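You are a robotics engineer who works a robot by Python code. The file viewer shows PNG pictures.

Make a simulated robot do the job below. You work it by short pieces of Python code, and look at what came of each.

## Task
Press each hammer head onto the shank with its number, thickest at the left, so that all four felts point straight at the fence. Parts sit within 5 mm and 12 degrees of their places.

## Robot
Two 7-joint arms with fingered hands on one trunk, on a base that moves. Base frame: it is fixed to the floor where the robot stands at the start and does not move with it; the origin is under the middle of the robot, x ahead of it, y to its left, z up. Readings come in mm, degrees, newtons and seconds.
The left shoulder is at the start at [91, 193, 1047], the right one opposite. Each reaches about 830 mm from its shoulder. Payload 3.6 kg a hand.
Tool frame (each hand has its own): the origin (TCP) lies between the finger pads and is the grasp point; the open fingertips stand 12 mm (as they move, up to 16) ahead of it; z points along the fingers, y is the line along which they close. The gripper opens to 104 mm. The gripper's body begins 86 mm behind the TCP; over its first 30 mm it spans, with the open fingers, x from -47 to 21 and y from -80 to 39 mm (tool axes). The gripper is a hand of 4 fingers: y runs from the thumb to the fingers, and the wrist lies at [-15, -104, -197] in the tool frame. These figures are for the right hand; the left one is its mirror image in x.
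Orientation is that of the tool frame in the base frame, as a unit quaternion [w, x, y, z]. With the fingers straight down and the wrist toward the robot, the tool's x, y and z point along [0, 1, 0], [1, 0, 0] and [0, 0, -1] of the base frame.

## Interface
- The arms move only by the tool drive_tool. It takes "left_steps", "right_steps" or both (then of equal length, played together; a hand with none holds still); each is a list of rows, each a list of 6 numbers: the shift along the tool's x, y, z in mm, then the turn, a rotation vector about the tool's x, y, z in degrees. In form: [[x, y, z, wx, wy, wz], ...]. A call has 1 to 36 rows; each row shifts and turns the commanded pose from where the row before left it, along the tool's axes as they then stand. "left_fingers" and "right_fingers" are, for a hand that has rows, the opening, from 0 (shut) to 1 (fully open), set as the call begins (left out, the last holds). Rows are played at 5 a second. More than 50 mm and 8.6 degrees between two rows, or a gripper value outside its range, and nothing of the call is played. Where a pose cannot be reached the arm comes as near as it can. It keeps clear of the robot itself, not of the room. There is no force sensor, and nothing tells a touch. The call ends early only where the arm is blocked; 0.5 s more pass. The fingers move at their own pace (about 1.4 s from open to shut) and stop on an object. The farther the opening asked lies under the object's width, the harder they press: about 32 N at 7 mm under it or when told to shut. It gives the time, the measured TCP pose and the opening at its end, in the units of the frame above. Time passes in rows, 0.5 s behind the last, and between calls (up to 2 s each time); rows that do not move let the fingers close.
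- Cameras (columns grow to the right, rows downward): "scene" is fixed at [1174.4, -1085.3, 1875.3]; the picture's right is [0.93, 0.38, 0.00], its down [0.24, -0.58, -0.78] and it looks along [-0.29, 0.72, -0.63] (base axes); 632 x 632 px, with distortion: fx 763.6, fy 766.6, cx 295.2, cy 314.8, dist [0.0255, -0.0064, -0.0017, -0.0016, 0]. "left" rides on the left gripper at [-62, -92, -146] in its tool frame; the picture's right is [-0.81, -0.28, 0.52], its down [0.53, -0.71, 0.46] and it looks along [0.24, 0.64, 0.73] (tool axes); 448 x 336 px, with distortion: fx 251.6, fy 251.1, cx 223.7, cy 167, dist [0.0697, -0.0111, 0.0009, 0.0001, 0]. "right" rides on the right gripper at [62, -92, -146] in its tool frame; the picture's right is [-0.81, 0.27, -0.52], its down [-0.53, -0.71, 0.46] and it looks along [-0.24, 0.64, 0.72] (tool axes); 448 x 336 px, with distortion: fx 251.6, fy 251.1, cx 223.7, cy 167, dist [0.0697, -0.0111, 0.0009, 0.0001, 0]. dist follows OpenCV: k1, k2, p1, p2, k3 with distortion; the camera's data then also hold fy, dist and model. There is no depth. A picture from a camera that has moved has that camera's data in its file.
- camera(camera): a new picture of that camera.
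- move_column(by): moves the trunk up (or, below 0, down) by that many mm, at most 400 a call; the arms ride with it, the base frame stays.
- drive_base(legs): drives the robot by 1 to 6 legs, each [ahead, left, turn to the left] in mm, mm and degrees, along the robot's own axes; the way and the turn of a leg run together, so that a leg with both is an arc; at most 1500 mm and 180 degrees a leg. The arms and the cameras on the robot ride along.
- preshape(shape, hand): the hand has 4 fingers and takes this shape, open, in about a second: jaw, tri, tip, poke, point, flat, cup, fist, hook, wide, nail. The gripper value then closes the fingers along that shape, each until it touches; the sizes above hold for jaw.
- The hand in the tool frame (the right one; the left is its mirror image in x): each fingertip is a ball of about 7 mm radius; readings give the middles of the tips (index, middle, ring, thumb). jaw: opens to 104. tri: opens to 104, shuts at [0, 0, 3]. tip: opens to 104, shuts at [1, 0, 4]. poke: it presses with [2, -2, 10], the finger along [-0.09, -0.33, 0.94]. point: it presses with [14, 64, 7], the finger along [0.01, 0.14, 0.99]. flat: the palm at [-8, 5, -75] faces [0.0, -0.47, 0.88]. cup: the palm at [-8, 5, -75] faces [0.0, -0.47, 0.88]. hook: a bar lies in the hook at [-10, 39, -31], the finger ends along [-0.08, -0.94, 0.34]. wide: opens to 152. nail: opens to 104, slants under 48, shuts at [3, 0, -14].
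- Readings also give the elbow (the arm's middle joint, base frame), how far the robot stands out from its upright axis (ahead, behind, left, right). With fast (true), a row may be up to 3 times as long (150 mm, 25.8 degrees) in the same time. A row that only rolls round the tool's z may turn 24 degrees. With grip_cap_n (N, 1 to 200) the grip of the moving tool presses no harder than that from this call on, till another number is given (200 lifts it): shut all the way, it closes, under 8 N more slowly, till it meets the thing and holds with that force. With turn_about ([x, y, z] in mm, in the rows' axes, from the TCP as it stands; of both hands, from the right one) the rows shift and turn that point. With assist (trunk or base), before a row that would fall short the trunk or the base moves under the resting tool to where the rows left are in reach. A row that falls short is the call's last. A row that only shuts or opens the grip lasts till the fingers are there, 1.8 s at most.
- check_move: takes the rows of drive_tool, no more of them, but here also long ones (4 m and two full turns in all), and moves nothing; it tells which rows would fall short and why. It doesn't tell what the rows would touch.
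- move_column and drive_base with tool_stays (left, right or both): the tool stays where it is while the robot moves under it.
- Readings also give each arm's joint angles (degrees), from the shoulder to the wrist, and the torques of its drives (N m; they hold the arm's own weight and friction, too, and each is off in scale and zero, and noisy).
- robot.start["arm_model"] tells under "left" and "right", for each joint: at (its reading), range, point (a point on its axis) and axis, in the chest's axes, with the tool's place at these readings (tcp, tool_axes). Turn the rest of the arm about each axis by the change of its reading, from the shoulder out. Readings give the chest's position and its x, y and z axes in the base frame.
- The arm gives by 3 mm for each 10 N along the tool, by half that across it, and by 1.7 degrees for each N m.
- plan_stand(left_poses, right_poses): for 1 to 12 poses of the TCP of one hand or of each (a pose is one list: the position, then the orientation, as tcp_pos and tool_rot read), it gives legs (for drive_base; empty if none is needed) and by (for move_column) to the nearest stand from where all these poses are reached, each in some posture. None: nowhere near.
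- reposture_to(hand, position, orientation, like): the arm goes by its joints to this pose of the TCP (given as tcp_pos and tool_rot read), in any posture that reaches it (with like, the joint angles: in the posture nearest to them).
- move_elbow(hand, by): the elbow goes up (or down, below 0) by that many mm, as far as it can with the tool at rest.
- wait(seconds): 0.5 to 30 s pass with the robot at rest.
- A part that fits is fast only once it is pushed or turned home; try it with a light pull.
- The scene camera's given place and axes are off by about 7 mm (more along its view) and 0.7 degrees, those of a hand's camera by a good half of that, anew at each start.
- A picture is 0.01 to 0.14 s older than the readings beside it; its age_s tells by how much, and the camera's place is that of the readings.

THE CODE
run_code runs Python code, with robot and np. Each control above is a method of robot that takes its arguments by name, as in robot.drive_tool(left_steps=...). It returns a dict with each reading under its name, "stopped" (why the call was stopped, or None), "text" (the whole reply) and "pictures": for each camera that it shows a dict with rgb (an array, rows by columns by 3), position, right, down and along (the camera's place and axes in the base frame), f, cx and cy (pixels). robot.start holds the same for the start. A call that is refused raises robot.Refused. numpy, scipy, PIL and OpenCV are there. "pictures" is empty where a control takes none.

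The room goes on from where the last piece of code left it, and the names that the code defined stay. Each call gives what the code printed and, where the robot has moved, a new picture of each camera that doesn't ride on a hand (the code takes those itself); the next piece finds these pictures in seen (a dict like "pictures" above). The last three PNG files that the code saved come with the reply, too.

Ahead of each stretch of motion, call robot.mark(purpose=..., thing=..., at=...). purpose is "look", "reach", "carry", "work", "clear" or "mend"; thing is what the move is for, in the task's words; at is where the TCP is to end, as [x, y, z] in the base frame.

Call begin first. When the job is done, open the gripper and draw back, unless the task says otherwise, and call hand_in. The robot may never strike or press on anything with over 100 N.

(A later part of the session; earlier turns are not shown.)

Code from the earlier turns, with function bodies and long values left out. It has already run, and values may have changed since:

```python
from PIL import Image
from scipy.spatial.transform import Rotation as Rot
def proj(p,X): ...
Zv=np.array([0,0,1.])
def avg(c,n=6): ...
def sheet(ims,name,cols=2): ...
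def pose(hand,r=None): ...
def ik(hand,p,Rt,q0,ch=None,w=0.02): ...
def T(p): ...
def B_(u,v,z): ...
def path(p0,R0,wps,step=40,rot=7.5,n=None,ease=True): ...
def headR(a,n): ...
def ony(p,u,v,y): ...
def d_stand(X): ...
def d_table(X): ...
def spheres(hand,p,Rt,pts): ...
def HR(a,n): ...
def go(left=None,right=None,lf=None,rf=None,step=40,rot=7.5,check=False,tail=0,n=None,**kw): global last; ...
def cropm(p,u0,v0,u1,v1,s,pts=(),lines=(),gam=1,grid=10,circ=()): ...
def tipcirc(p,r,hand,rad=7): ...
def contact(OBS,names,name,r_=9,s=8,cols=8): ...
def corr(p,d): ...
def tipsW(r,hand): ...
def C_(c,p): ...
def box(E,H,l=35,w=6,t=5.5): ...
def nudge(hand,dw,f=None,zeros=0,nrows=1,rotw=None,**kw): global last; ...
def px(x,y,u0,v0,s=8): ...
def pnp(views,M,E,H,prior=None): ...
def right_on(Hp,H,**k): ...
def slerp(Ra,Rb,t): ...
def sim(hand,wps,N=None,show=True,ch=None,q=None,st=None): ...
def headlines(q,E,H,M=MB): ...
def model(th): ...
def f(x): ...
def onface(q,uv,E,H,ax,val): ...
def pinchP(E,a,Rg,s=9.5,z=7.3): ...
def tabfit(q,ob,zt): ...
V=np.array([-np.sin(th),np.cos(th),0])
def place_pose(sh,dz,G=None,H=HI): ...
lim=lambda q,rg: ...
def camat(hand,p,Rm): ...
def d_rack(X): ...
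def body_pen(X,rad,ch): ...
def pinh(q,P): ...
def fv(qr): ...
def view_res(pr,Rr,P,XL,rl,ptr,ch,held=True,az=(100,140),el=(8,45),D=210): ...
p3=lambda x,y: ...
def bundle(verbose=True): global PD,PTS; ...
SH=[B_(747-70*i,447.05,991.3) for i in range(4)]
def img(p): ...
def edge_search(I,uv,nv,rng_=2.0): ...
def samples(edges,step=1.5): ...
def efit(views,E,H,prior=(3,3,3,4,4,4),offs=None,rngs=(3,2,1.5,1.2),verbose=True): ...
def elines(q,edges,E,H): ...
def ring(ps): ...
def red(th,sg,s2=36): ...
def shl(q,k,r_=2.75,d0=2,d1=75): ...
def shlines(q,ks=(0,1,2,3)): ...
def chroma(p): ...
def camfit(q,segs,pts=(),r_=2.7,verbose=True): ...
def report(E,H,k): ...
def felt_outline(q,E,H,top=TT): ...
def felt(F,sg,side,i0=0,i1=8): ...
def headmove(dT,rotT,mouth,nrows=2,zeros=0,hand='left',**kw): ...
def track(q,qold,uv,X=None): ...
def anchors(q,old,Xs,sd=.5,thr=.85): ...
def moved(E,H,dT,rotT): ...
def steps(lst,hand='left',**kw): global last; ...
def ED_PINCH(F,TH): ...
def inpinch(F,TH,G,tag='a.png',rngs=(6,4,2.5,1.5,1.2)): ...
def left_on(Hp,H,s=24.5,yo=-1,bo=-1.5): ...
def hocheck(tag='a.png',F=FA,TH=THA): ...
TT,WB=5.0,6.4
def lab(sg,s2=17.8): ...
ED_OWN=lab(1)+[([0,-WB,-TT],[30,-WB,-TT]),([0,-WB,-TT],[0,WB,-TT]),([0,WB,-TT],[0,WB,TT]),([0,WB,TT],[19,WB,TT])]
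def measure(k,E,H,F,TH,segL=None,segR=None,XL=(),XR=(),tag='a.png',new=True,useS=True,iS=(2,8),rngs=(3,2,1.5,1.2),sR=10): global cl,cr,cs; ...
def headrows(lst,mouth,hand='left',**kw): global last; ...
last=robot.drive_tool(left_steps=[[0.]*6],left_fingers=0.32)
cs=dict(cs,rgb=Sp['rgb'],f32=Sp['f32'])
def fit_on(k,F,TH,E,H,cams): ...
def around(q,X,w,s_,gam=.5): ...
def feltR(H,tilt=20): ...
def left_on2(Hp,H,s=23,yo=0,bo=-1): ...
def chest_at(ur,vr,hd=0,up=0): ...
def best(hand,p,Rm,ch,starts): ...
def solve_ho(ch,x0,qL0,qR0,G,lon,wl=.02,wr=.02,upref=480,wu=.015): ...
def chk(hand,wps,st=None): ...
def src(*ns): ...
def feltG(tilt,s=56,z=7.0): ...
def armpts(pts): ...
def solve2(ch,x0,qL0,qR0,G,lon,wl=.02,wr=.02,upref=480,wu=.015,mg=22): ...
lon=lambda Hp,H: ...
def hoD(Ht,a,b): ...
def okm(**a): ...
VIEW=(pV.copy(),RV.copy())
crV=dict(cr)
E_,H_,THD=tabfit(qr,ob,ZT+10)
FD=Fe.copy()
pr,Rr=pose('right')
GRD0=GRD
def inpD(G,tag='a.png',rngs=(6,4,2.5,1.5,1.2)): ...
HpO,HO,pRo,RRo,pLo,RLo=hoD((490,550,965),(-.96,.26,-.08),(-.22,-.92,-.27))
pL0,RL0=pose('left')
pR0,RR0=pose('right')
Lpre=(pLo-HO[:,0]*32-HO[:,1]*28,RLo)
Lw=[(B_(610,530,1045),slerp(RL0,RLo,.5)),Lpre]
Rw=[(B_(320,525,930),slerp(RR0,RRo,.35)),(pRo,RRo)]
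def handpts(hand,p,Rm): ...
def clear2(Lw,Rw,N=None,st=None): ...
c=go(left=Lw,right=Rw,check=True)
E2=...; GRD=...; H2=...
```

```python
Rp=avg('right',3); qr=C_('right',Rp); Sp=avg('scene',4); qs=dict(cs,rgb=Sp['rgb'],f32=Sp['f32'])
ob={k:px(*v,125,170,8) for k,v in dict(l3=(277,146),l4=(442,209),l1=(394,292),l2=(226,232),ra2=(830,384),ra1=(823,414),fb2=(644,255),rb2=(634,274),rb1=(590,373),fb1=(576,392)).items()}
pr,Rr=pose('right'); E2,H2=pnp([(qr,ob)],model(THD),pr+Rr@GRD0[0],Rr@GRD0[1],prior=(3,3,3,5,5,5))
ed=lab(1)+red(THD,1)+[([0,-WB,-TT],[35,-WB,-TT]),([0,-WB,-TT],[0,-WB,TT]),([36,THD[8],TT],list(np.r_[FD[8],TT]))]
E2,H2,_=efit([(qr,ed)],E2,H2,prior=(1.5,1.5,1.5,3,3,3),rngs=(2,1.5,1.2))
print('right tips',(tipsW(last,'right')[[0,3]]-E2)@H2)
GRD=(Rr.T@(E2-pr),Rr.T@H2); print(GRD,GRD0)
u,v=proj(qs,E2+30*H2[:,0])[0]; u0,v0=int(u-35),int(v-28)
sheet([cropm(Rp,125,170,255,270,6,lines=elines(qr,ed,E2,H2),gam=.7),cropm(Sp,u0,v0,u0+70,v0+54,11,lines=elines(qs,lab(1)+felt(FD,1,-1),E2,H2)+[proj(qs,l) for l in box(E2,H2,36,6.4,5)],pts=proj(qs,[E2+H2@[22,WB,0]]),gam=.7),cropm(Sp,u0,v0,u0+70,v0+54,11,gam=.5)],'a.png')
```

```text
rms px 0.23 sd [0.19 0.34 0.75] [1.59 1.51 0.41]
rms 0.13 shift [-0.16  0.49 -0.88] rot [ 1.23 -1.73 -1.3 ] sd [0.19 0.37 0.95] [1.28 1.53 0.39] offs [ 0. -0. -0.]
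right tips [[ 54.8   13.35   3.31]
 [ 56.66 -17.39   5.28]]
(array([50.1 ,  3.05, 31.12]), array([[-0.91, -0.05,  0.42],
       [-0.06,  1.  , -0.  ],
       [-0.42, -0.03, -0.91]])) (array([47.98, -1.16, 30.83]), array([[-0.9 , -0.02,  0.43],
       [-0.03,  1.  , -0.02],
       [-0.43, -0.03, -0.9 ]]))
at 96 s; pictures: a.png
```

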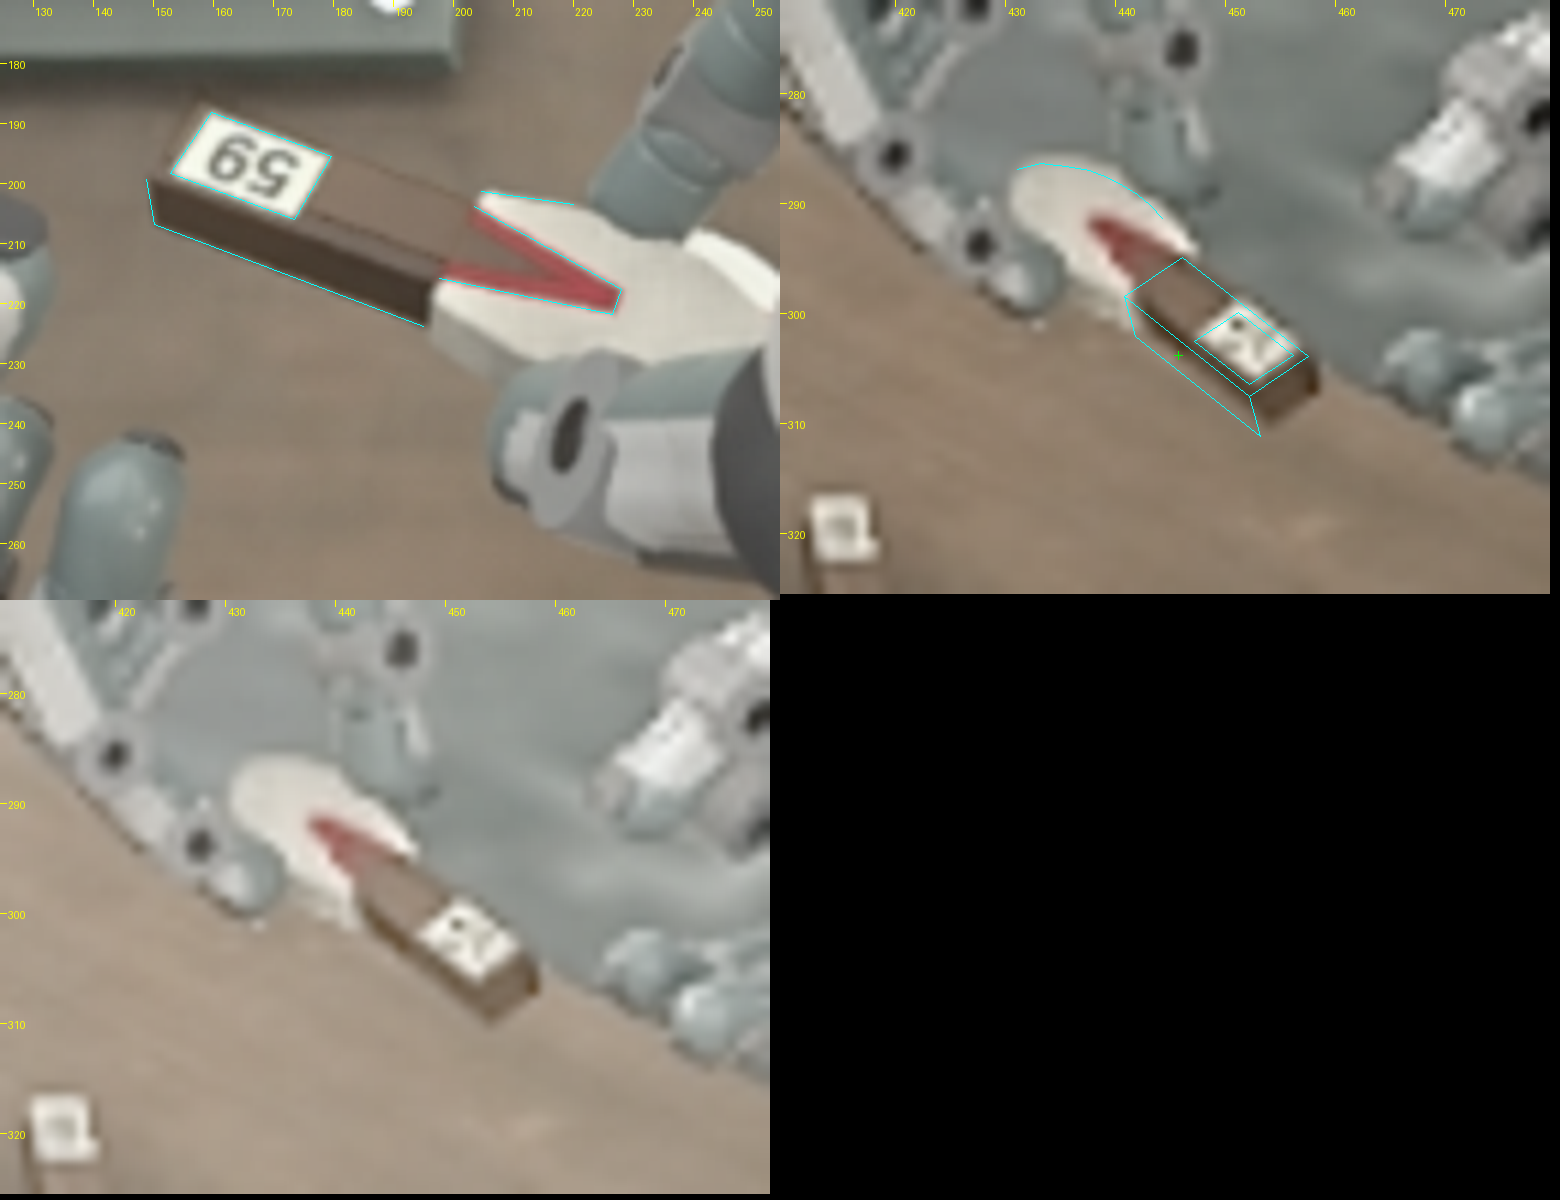

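```python
pLo,RLo=lon(E2,H2)
pl,Rl=pose('left'); print('turn',np.degrees(Rot.from_matrix(RLo@Rl.T).as_rotvec()),'way',(pLo-pl)@H2)
robot.mark(purpose='reach',thing='hammer head 59',at=[float(x) for x in pLo])
go(left=[(pLo,RLo)],step=16,tail=1)
def hocheckD(tag='a.png'):
    Rp=avg('right',3); Lp=avg('left',3); qr=C_('right',Rp); ql=C_('left',Lp); pr,Rr=pose('right'); E=pr+Rr@GRD[0]; H=Rr@GRD[1]
    print('left tips',(tipsW(last,'left')[[0,1,3]]-E)@H,'gaps',last['left_finger_gap'],last['right_finger_gap'])
    sheet([cropm(Rp,120,150,260,280,6,circ=tipcirc(qr,last,'left'),lines=elines(qr,lab(1)+red(THD,1),E,H),gam=.7),cropm(Lp,170,150,310,280,6,circ=tipcirc(ql,last,'right'),lines=elines(ql,ED_OWN,E,H),gam=.7)],tag)
    return E,H,qr,ql
E2,H2,qr,ql=hocheckD()
```

```text
turn [ 1.15 -1.31 -3.62] way [26.68 33.5   0.45]
t 97.4 rows 4 stopped None
left [1007.8   90.5  959.9] err [-1.44 -3.01 -1.79] [-0.31 -0.05  0.04] gap 32.4 q [121.0, -1.1, -102.5, 110.5, 53.4, -85.0, -84.2] tips [[-7.4, 23.8, 3.9], [8.5, 23.0, 2.6], [25.3, -7.7, -56.3], [-0.6, -25.7, 3.4]]
left tips [[ 17.18   3.1  -25.44]
 [ 33.08   1.84 -24.7 ]
 [ 24.16   2.44  24.03]] gaps 32.4 13.3
at 97 s; pictures: scene, a.png
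```

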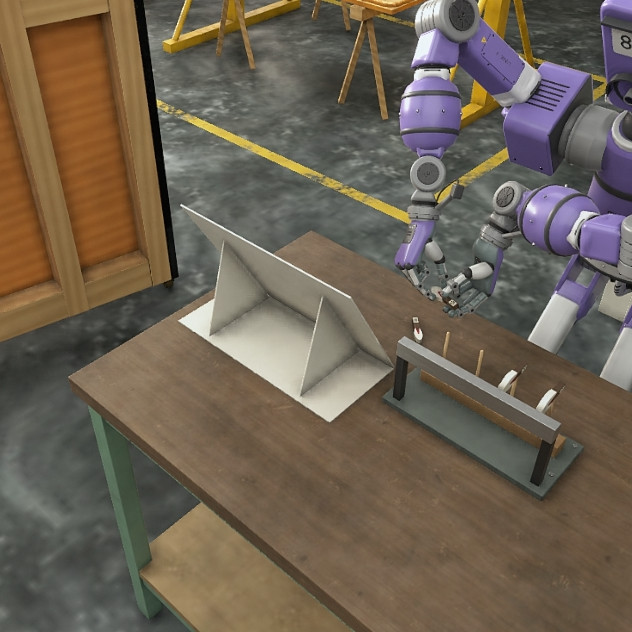

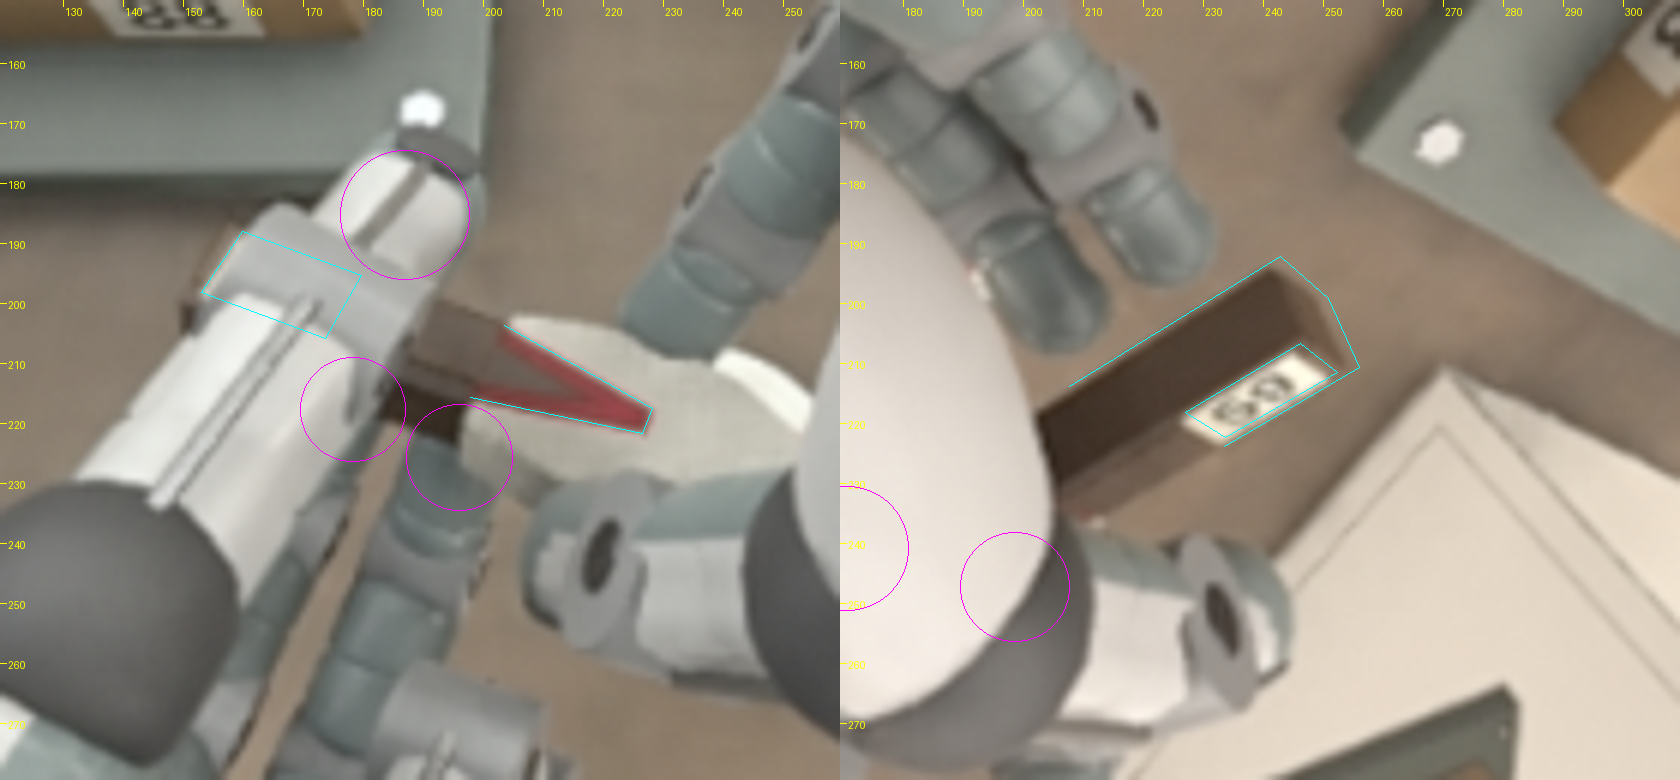

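```python
pl,Rl=pose('left')
edR=red(THD,1)+[([36,THD[8],TT],list(np.r_[FD[8],TT])),([26,-WB,-TT],[35,-WB,-TT])]
Ea,Ha,of=efit([(ql,ED_OWN),(qr,edR)],E2,H2,prior=(3,3,3,1.5,1.5,1.5),offs=[0,1.5],rngs=(3,2,1.5,1.2))
print('left tips',(tipsW(last,'left')[[0,1,3]]-Ea)@Ha,'E in tool',Rl.T@(Ea-pl)); print(Rl.T@Ha)
cropm(ql,190,175,270,245,12,lines=elines(ql,ED_OWN,Ea,Ha),gam=.7).save('a.png')
# where the left tips appear in the right camera
print(proj(qr,tipsW(last,'left')))
```

```text
rms 0.19 shift [ 1.67  1.33 -0.39] rot [-0.27 -0.25  0.42] sd [0.72 0.49 1.01] [0.92 0.82 0.59] offs [-0.    0.    0.    1.95  0.03 -0.42]
left tips [[ 15.41   1.94 -25.02]
 [ 31.31   0.55 -24.36]
 [ 22.6    0.99  24.42]] E in tool [-23.    -1.11   2.09]
[[ 1.   -0.01 -0.01]
 [-0.01  0.01 -1.  ]
 [ 0.01  1.    0.01]]
[[178.37 217.77]
 [196.14 225.73]
 [183.6  305.67]
 [187.04 185.31]]
at 97 s; pictures: a.png
```

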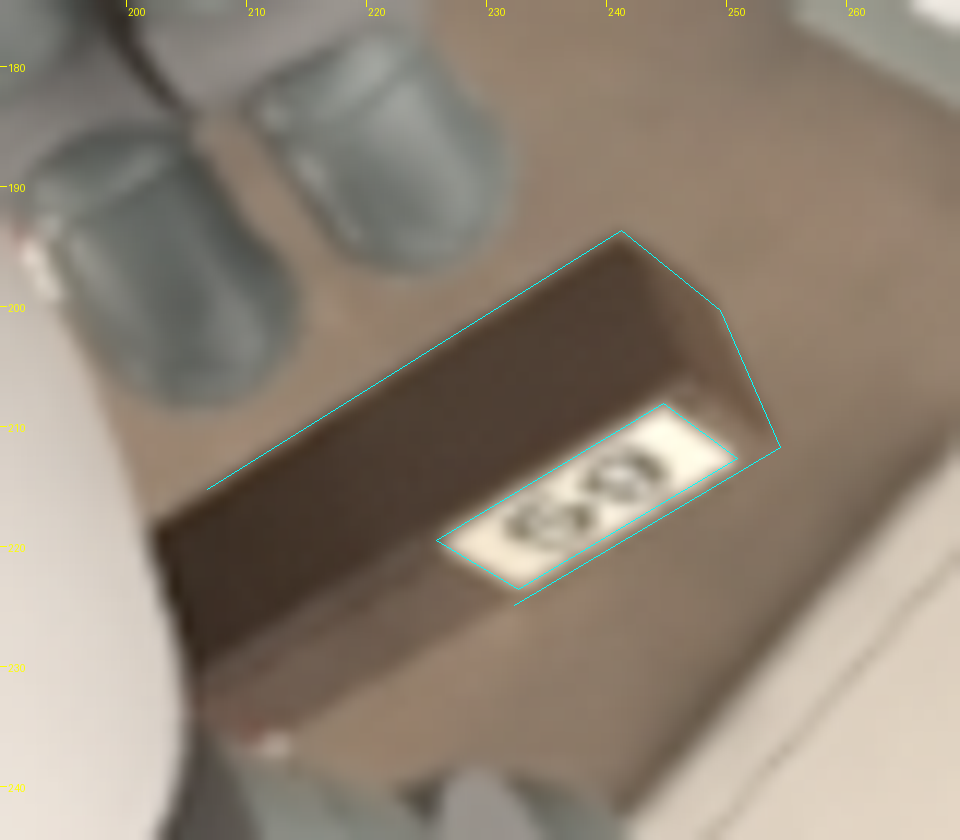

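```python
nudge('left',Ha@np.array([1.3,-2.3,0]))
nudge('left',[0,0,0],f=0,zeros=3,grip_cap_n=32)
E2,H2,qr,ql=hocheckD()
```

```text
t 97.9 stopped None left [1008.8, 93.9, 962.6] gap 32.4 tips [[-7.4, 23.8, 3.9], [8.5, 23.0, 2.6], [25.3, -7.7, -56.3], [-0.6, -25.7, 3.4]] tq [11.79, -0.71, 7.37, -0.66, -0.77, -0.26, 0.21]
t 100.0 stopped None left [1008.6, 93.7, 962.5] gap 3.8 tips [[-7.3, 8.7, 4.5], [7.2, 9.5, 4.3], [25.0, -7.7, -63.1], [-0.1, -9.2, 3.4]] tq [12.19, -0.36, 7.29, -0.81, -0.74, -0.2, 0.17]
left tips [[18.63  0.01 -8.67]
 [33.13 -0.15 -9.51]
 [25.89 -1.1   9.2 ]] gaps 3.8 13.2
at 100 s; pictures: scene, a.png
```

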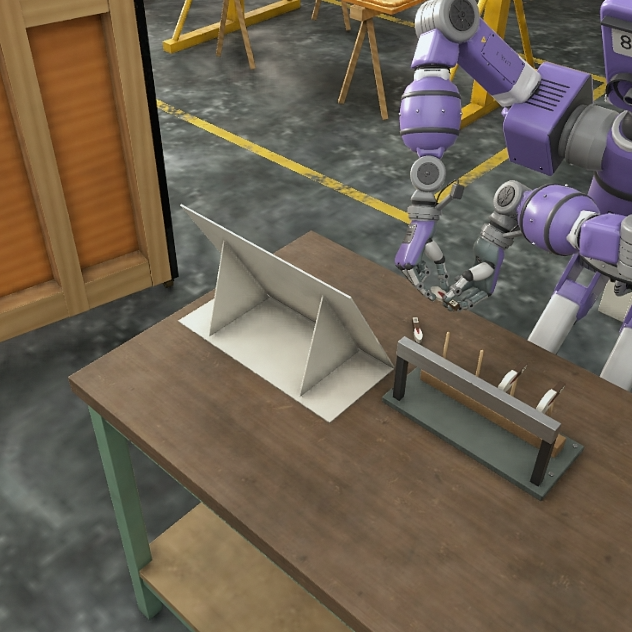

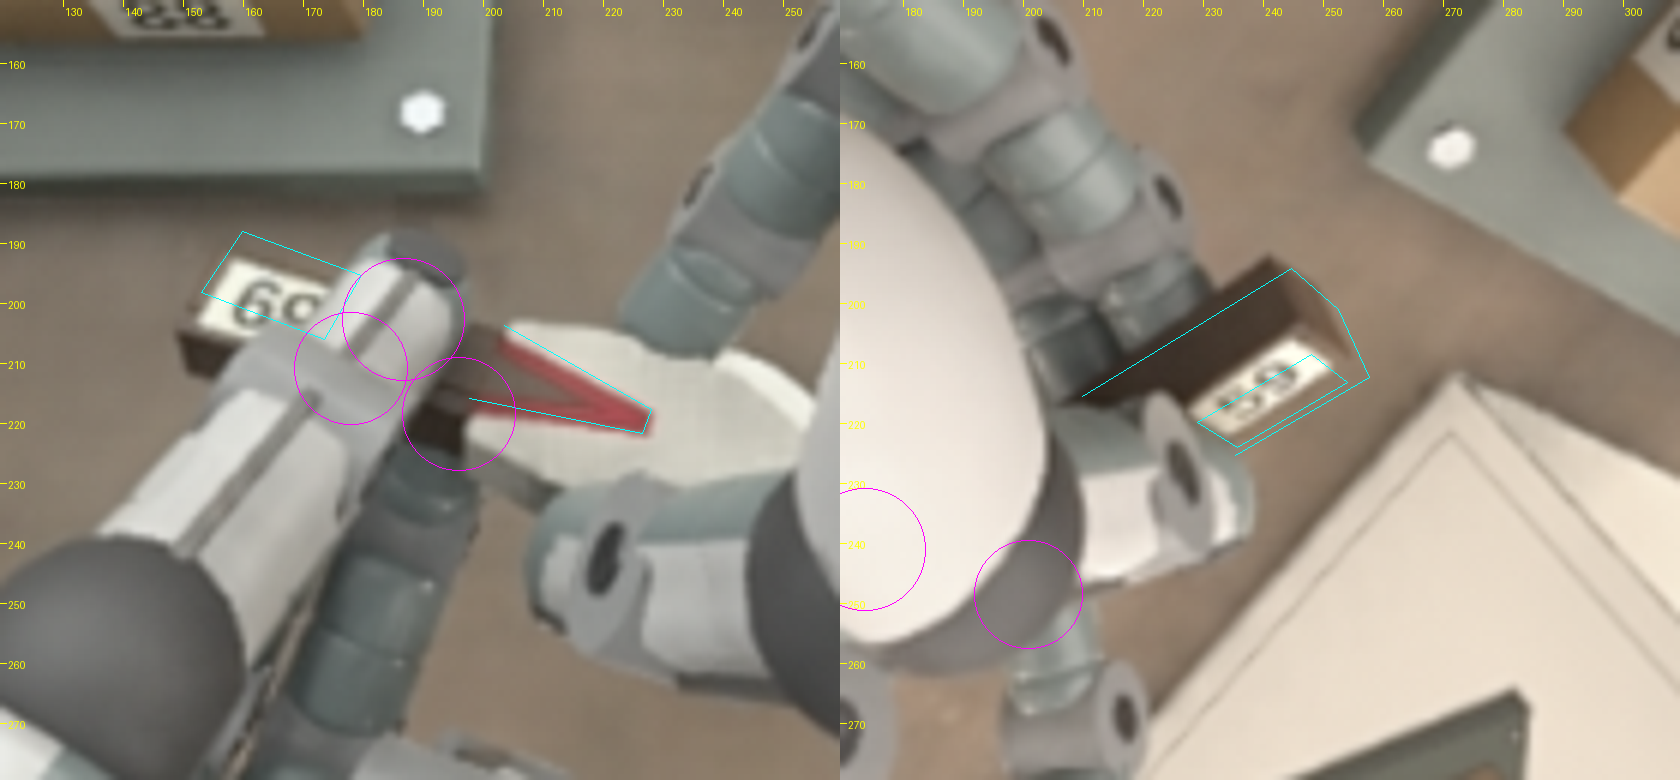

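```python
robot.mark(purpose='clear',thing='hammer head 59',at=[float(x) for x in pose('right')[0]])
nudge('right',[0,0,0],f=0.34,zeros=1)
Rp=avg('right',3); Lp=avg('left',4); qr=C_('right',Rp); ql=C_('left',Lp); pl,Rl=pose('left')
sheet([cropm(Rp,130,160,260,270,7,gam=.7),cropm(Lp,190,175,270,245,11,gam=.7)],'a.png')
```

```text
t 101.7 stopped None right [978.9, 109.8, 964.8] gap 36.8 tips [[-0.5, 24.9, 3.8], [-8.5, -4.9, -47.9], [-24.7, -7.2, -56.2], [-0.6, -25.9, 2.8]] tq [11.85, 4.72, 3.2, -3.22, -0.02, -0.09, -0.02]
at 102 s; pictures: scene, a.png
```

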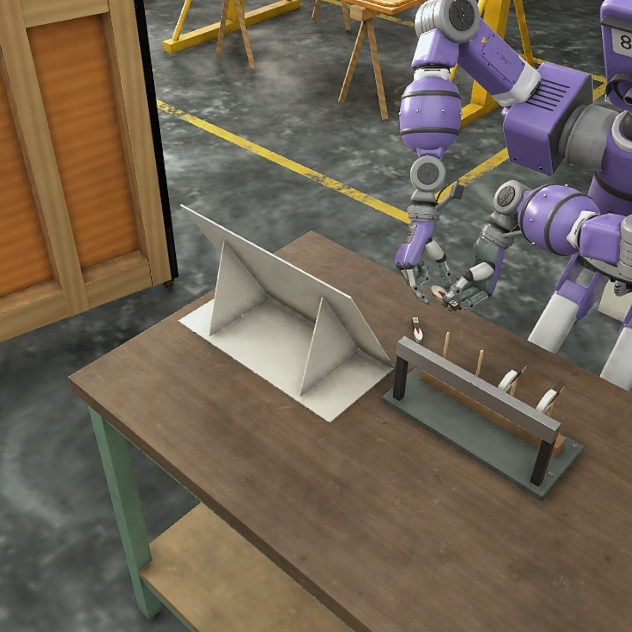

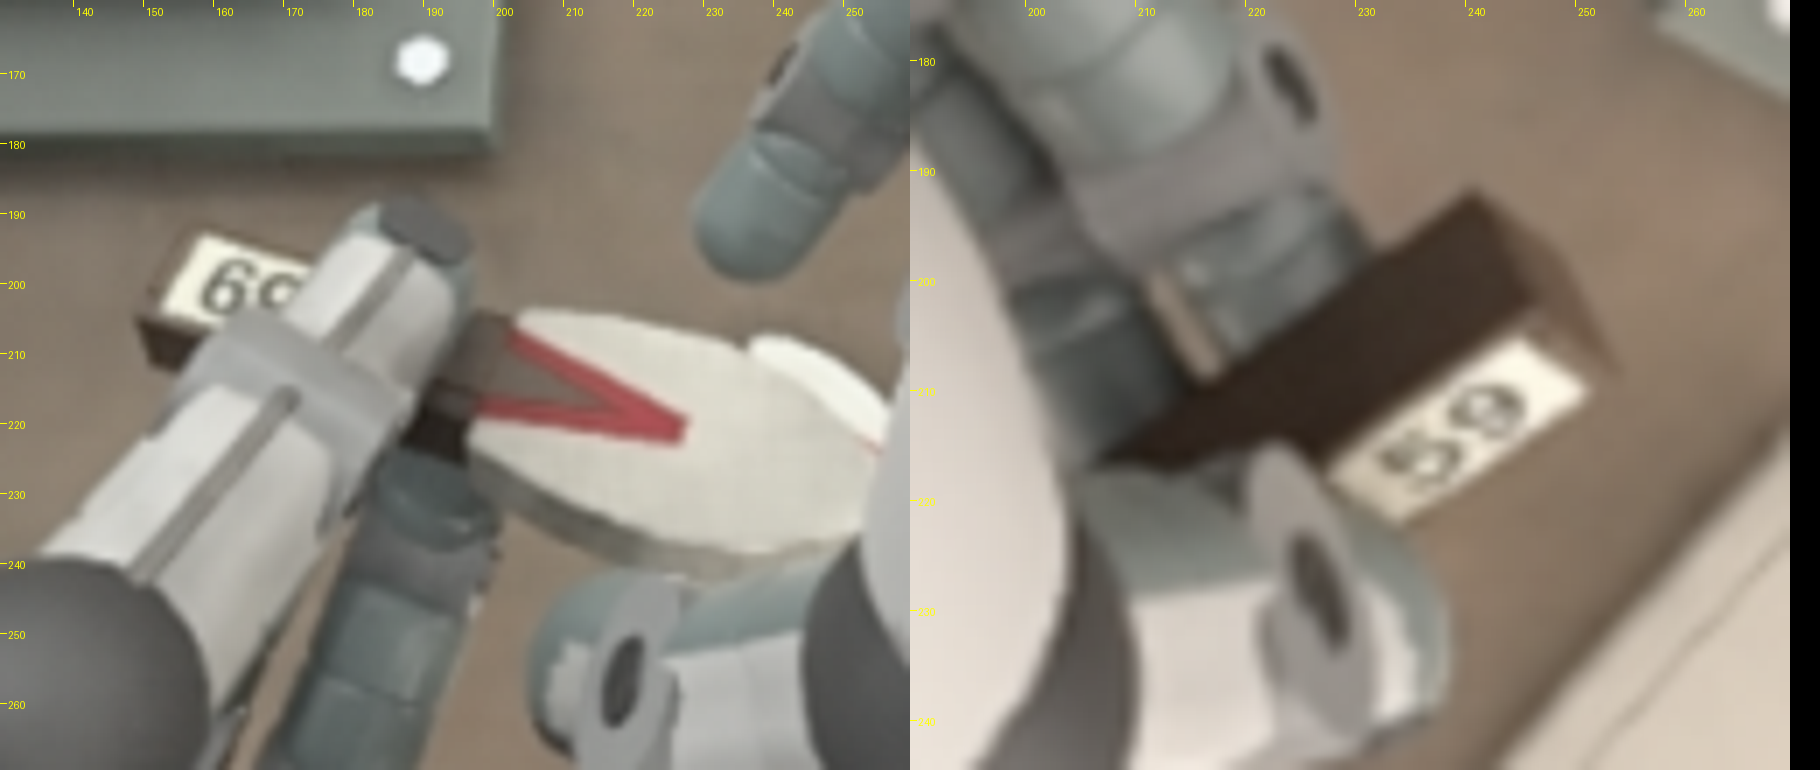

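```python
obR={k:px(*v,130,160,7) for k,v in dict(l3=(202,233),l2=(157,311),ra2=(690,417),ra1=(682,446),fb2=(522,310),rb2=(512,329),rb1=(476,412),fb1=(466,436)).items()}
obL={k:px(v[0]-910,v[1],190,175,11) for k,v in dict(l2=(1522,338),l3=(1590,391),l4=(1398,527),l1=(1327,474),te1l=(1475,186)).items()}
E3,H3=pnp([(qr,obR),(ql,obL)],model(THD),E2,H2)
edR=red(THD,1)+felt(FD,1,-1,3,8)+felt(FD,1,1,6,8)+[([2.2,-4.75,5.1],[2.2,4.75,5.1]),([2.2,4.75,5.1],[12,4.75,5.1])]
E3,H3,of=efit([(ql,ED_OWN),(qr,edR)],E3,H3,prior=(2,2,2,3,3,3),offs=[0,.7],rngs=(2,1.5,1.2))
GL=(Rl.T@(E3-pl),Rl.T@H3); print(GL,'tips',(tipsW(last,'left')[[0,1,3]]-E3)@H3)
sheet([cropm(Rp,130,160,260,270,6,gam=.7,lines=elines(qr,edR,E3+of[1],H3)),cropm(Lp,190,175,270,245,9,gam=.7,lines=elines(ql,ED_OWN,E3,H3))],'a.png')
pP,RP=place_pose(SH[2],7); pL0,RL0=pose('left'); pR0,RR0=pose('right'); print(T(pP))
Lw=[(pL0-H3[:,0]*32,RL0),(B_(570,525,1035),slerp(RL0,RP,.5)),(pP+14*Zv+12*V,slerp(RL0,RP,.95)),(pP,RP)]
Rw=[(pR0+H3[:,0]*10+6*Zv,RR0),(B_(410,535,1005),slerp(RR0,VIEW[1],.4)),(VIEW[0]*.95+.05*pR0,slerp(RR0,VIEW[1],.93)),VIEW]
clear2(Lw,Rw); go(left=Lw,right=Rw,check=True);
```

```text
rms px 0.40 sd [0.16 0.17 0.27] [1.17 1.22 0.32]
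rms 0.21 shift [0.17 0.56 0.1 ] rot [ 1.59 -2.45 -0.94] sd [0.51 0.39 0.8 ] [1.18 0.96 0.32] offs [-0.   -0.   -0.    0.41  0.61  0.1 ]
(array([-24.91,   2.77,   3.09]), array([[ 1.  , -0.01, -0.08],
       [-0.08, -0.04, -1.  ],
       [ 0.01,  1.  , -0.04]])) tips [[18.05  0.36 -8.16]
 [33.1  -0.05 -9.39]
 [25.66  0.49 10.03]]
[ 608.01  444.03 1008.01]
[489. 552. 963.] [425. 566. 971.] hands 34 (5, 1) rackL 61 R 88 standR 127 tabL 65 [ 121    2 -103  114   53  -85  -84] [ -1 147   0 128  35  -1 151]
[509. 546. 965.] [419. 562. 978.] hands 55 (5, 1) rackL 53 R 89 standR 130 tabL 69 [ 121    6 -101  115   55  -84  -83] [  1 143  -1 129  32  -4 148]
[522. 542. 972.] [415. 558. 983.] hands 66 (4, 1) rackL 48 R 88 standR 131 tabL 78 [121   9 -98 114  60 -84 -81] [  2 139   0 129  29  -6 146]
[533. 540. 982.] [412. 553. 988.] hands 71 (4, 1) rackL 44 R 86 standR 131 tabL 91 [121  11 -95 114  64 -84 -79] [  3 136   0 130  26  -8 144]
[542. 538. 993.] [410. 548. 992.] hands 74 (4, 1) rackL 41 R 84 standR 132 tabL 106 [121  13 -91 112  69 -85 -77] [  3 132   1 130  22 -10 141]
[ 549.  537. 1005.] [409. 543. 996.] hands 78 (4, 1) rackL 41 R 81 standR 132 tabL 122 [121  14 -88 110  74 -85 -75] [  3 128   2 130  19 -12 139]
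[ 556.  535. 1017.] [ 409.  539. 1000.] hands 82 (4, 1) rackL 42 R 78 standR 131 tabL 135 [121  15 -85 108  78 -86 -73] [  3 125   3 131  15 -14 137]
[ 561.  533. 1026.] [ 410.  535. 1005.] hands 86 (4, 1) rackL 44 R 75 standR 131 tabL 146 [121  16 -83 106  82 -86 -70] [  3 122   4 131  12 -15 135]
[ 566.  530. 1033.] [ 412.  532. 1010.] hands 89 (4, 1) rackL 45 R 72 standR 132 tabL 154 [121  17 -80 103  86 -86 -68] [  3 118   5 132   8 -16 133]
[ 570.  524. 1035.] [ 414.  529. 1015.] hands 91 (4, 1) rackL 41 R 68 standR 133 tabL 157 [120  18 -79 100  88 -86 -66] [  3 115   6 132   4 -17 131]
[ 575.  518. 1035.] [ 416.  527. 1021.] hands 91 (4, 0) rackL 36 R 66 standR 134 tabL 159 [119  19 -77  97  91 -85 -64] [  2 112   8 132   0 -17 129]
[ 580.  511. 1034.] [ 419.  524. 1026.] hands 87 (4, 0) rackL 30 R 64 standR 136 tabL 160 [118  20 -76  93  93 -85 -62] [  1 109  10 133  -4 -18 127]
[ 586.  502. 1033.] [ 423.  522. 1032.] hands 85 (4, 0) rackL 24 R 62 standR 138 tabL 161 [117  21 -75  90  95 -84 -60] [ -1 107  12 133  -8 -17 126]
[ 591.  493. 1032.] [ 426.  520. 1037.] hands 86 (4, 0) rackL 17 R 62 standR 140 tabL 161 [116  21 -73  86  97 -83 -59] [ -5 104  16 132 -13 -17 125]
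[ 596.  484. 1030.] [ 428.  518. 1042.] hands 90 (4, 0) rackL 9 R 63 standR 142 tabL 161 [114  22 -72  82  99 -82 -57] [ -9 102  21 132 -19 -16 126]
[ 601.  474. 1027.] [ 430.  516. 1047.] hands 98 (3, 0) rackL 4 R 64 standR 144 tabL 160 [113  22 -71  78 101 -81 -55] [-15 100  27 131 -27 -15 129]
[ 605.  463. 1024.] [ 432.  514. 1051.] hands 102 (3, 0) rackL 1 R 67 standR 146 tabL 158 [112  22 -70  74 103 -80 -54] [-22  98  34 131 -39 -14 136]
[ 609.  451. 1018.] [ 432.  512. 1055.] hands 110 (3, 0) rackL -6 R 70 standR 147 tabL 151 [111  22 -69  70 105 -79 -52] [-28  97  40 129 -54 -14 147]
[ 608.  444. 1008.] [ 432.  510. 1057.] hands 115 (3, 0) rackL -10 R 71 standR 148 tabL 141 [109  21 -68  67 106 -78 -52] [-31  97  42 129 -63 -14 153]
19 rows: every row is in reach
left fingertips at the last pose, as now bent (base frame): [[1094.0, -52.0, 1003.0], [1088.0, -67.0, 1003.0], [1097.0, -87.0, 1073.0], [1109.0, -66.0, 1003.0]]
right fingertips at the last pose, as now bent (base frame): [[962.0, 43.0, 1073.0], [936.0, 96.0, 1084.0], [918.0, 99.0, 1086.0], [957.0, 77.0, 1036.0]]
at 102 s; pictures: scene, a.png
```

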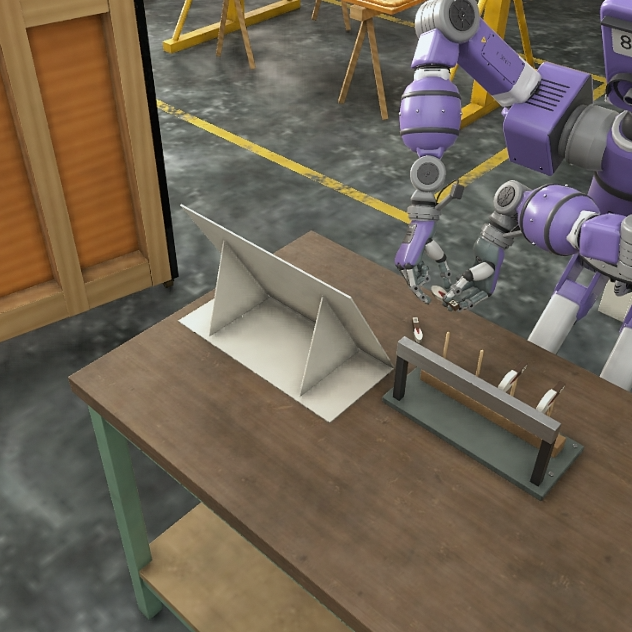

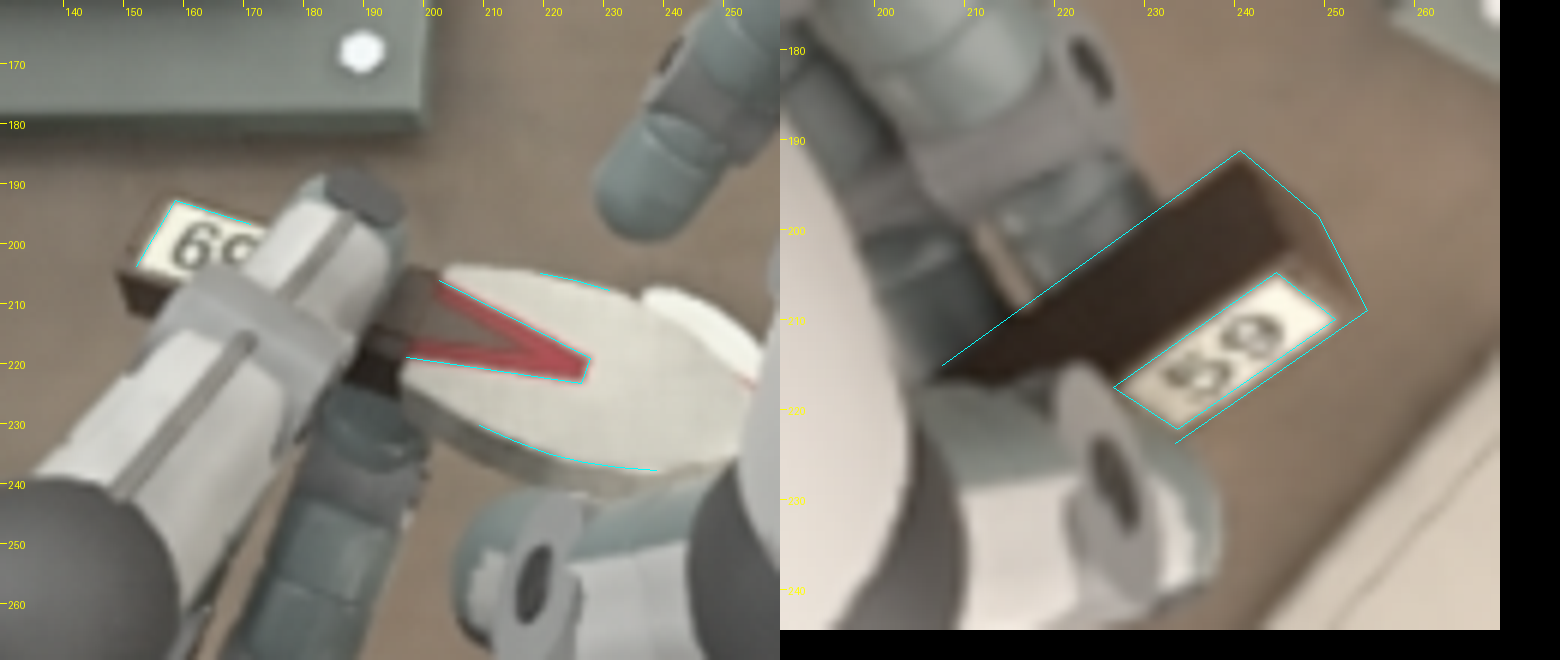

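```python
robot.mark(purpose='carry',thing='hammer head 59',at=[float(x) for x in pP])
go(left=Lw,right=Rw,tail=1)
Lp=avg('left',4);Rp=avg('right',4);Sp=avg('scene',4); ql=C_('left',Lp); qr=C_('right',Rp); pl,Rl=pose('left')
E3=pl+Rl@GL[0]; H3=Rl@GL[1]
scr=[PTS['sc_f'],PTS['sc_b']]; print({k:T(v).round(1) for k,v in PTS.items()})
sheet([cropm(Lp,150,110,330,290,5,lines=shlines(ql)+elines(ql,ED_OWN,E3,H3),pts=proj(ql,scr),gam=.7),cropm(Rp,0,140,180,320,5,lines=shlines(qr)+[proj(qr,l) for l in box(E3,H3,36,6.4,5)],pts=proj(qr,scr),gam=.7)],'a.png')
```

```text
t 106.0 rows 19 stopped None
left [1100.3  -62.5 1006.9] err [ 1.24  0.31 -1.11] [ 0.11  0.54 -0.  ] gap 4.1 q [109.1, 21.8, -68.2, 67.5, 105.9, -78.0, -52.1] tips [[-6.3, 9.5, 4.0], [10.1, 9.9, 4.0], [24.7, -4.1, -66.0], [0.3, -9.1, 1.8]]
right [ 959.1   60.8 1057.5] err [ 1.  -1.   0.3] [-0.15 -0.08  0.15] gap 36.8 q [-37.0, 96.6, 49.0, 128.9, -61.1, -13.0, 150.8] tips [[-0.5, 24.9, 3.8], [-8.6, -4.2, -47.2], [-24.7, -7.2, -56.2], [-0.6, -25.9, 2.8]]
{'Blab': array([381.9, 112.2, 860.8]), 'Bapex': array([359.2, 156.7, 860.7]), 'Alab': array([230.1,  48.8, 860.6]), 'Aapex': array([229.5,  96.6, 860.6]), 'st_fr': array([443. , 240.9, 853.2]), 'gus_f': array([358.1, 251.7, 853.1]), 'gus_n': array([106.3, 250.4, 853. ]), 'st_nr': array([ 22.6, 239.6, 853.1]), 'rk_nr': array([478.7, 347.3, 862.4]), 'rk_fr': array([805.2, 348.2, 862.2]), 'rk_nl': array([478.3, 491.2, 862.6]), 'Clab': array([390.2, 571.2, 860.6]), 'Dlab': array([307.4, 493.3, 860.6]), 'st_top': array([  23.4,  279.2, 1113.4]), 't1': array([746.9, 447.1, 991.3]), 't2': array([677. , 447. , 991.3]), 't3': array([607. , 447.1, 991.2]), 't4': array([537.1, 447.1, 991.2]), 'b1': array([747.3, 447.4, 911.2]), 'b2': array([677. , 447. , 911.3]), 'b3': array([607.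 , 447.1, 911.3]), 'b4': array([537.1, 447.2, 911.1]), 'sc_f': array([489.6, 480. , 866.1]), 'sc_b': array([489.6, 396.8, 866. ])}
at 106 s; pictures: scene, a.png
```

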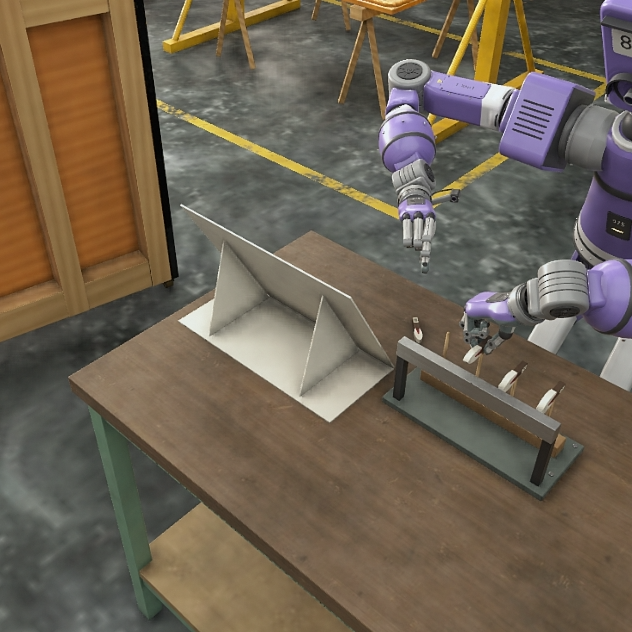

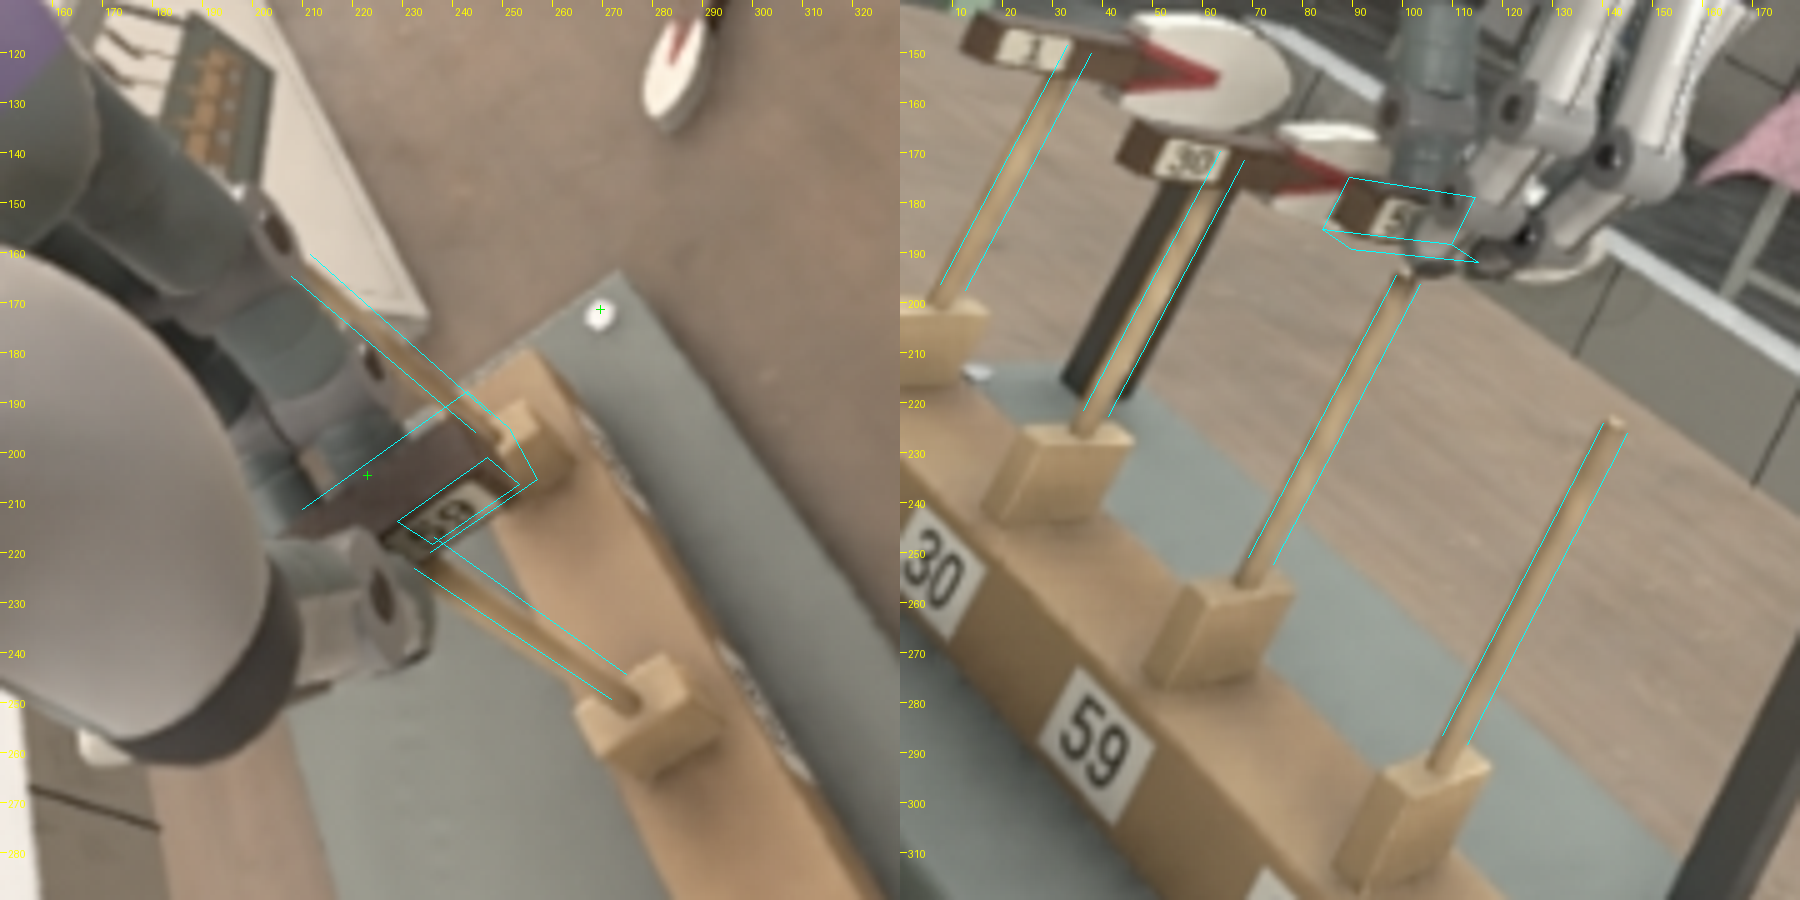

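```python
cs=dict(cs,rgb=Sp['rgb'],f32=Sp['f32'])
def blob(q,X,r=4,thr=.75):
    u,v=proj(q,X)[0]; I=q['f32'].mean(2); u0,v0=int(round(u)),int(round(v)); w=I[v0-r-1:v0+r+2,u0-r-1:u0+r+2]; lo,hi=np.percentile(w,20),w.max(); m=np.clip((w-lo)/(hi-lo)-.3,0,.5)
    yy,xx=np.mgrid[:w.shape[0],:w.shape[1]]; return np.array([(m*xx).sum()/m.sum()+u0-r-1,(m*yy).sum()/m.sum()+v0-r-1])
segL=[(2,22,74),(3,22,48),(1,45,74)]; segR=[(0,22,74),(1,22,74),(2,5,74),(3,3,74)]
cl=camfit(ql,segL,[(PTS['sc_f'],blob(ql,PTS['sc_f']),.4)])
cr=camfit(qr,segR,anchors(qr,crV,[SH[3],PTS['b2'],PTS['b3'],PTS['b4']]))
u,v=proj(cs,E3+H3@[35,0,0])[0]
sheet([cropm(Lp,195,180,275,250,11,gam=.5),cropm(Rp,75,160,155,215,11,gam=.6,pts=proj(cr,[SH[2],SH[3]]),lines=shlines(cr,[2])),cropm(cl,195,180,335,336,5,gam=.6,lines=shlines(cl),pts=proj(cl,scr)),cropm(Sp,int(u-30),int(v-25),int(u+30),int(v+25),14,gam=.6,lines=[proj(cs,l) for l in box(E3,H3,36,6.4,5)]+elines(cs,felt(FD,-1,-1,0,8),E3,H3))],'a.png')
```

```text
cam [ 1.2  -1.48 -0.61  0.01 -0.01 -0.03] rms 0.27 [[-0.8, 0.2]]
cam [ 0.24 -0.57  1.72  0.02  0.03  0.01] rms 0.18 [[-0.1, 0.0], [-0.2, -0.1], [-0.1, -0.0], [0.1, -0.2]]
at 106 s; pictures: a.png
```

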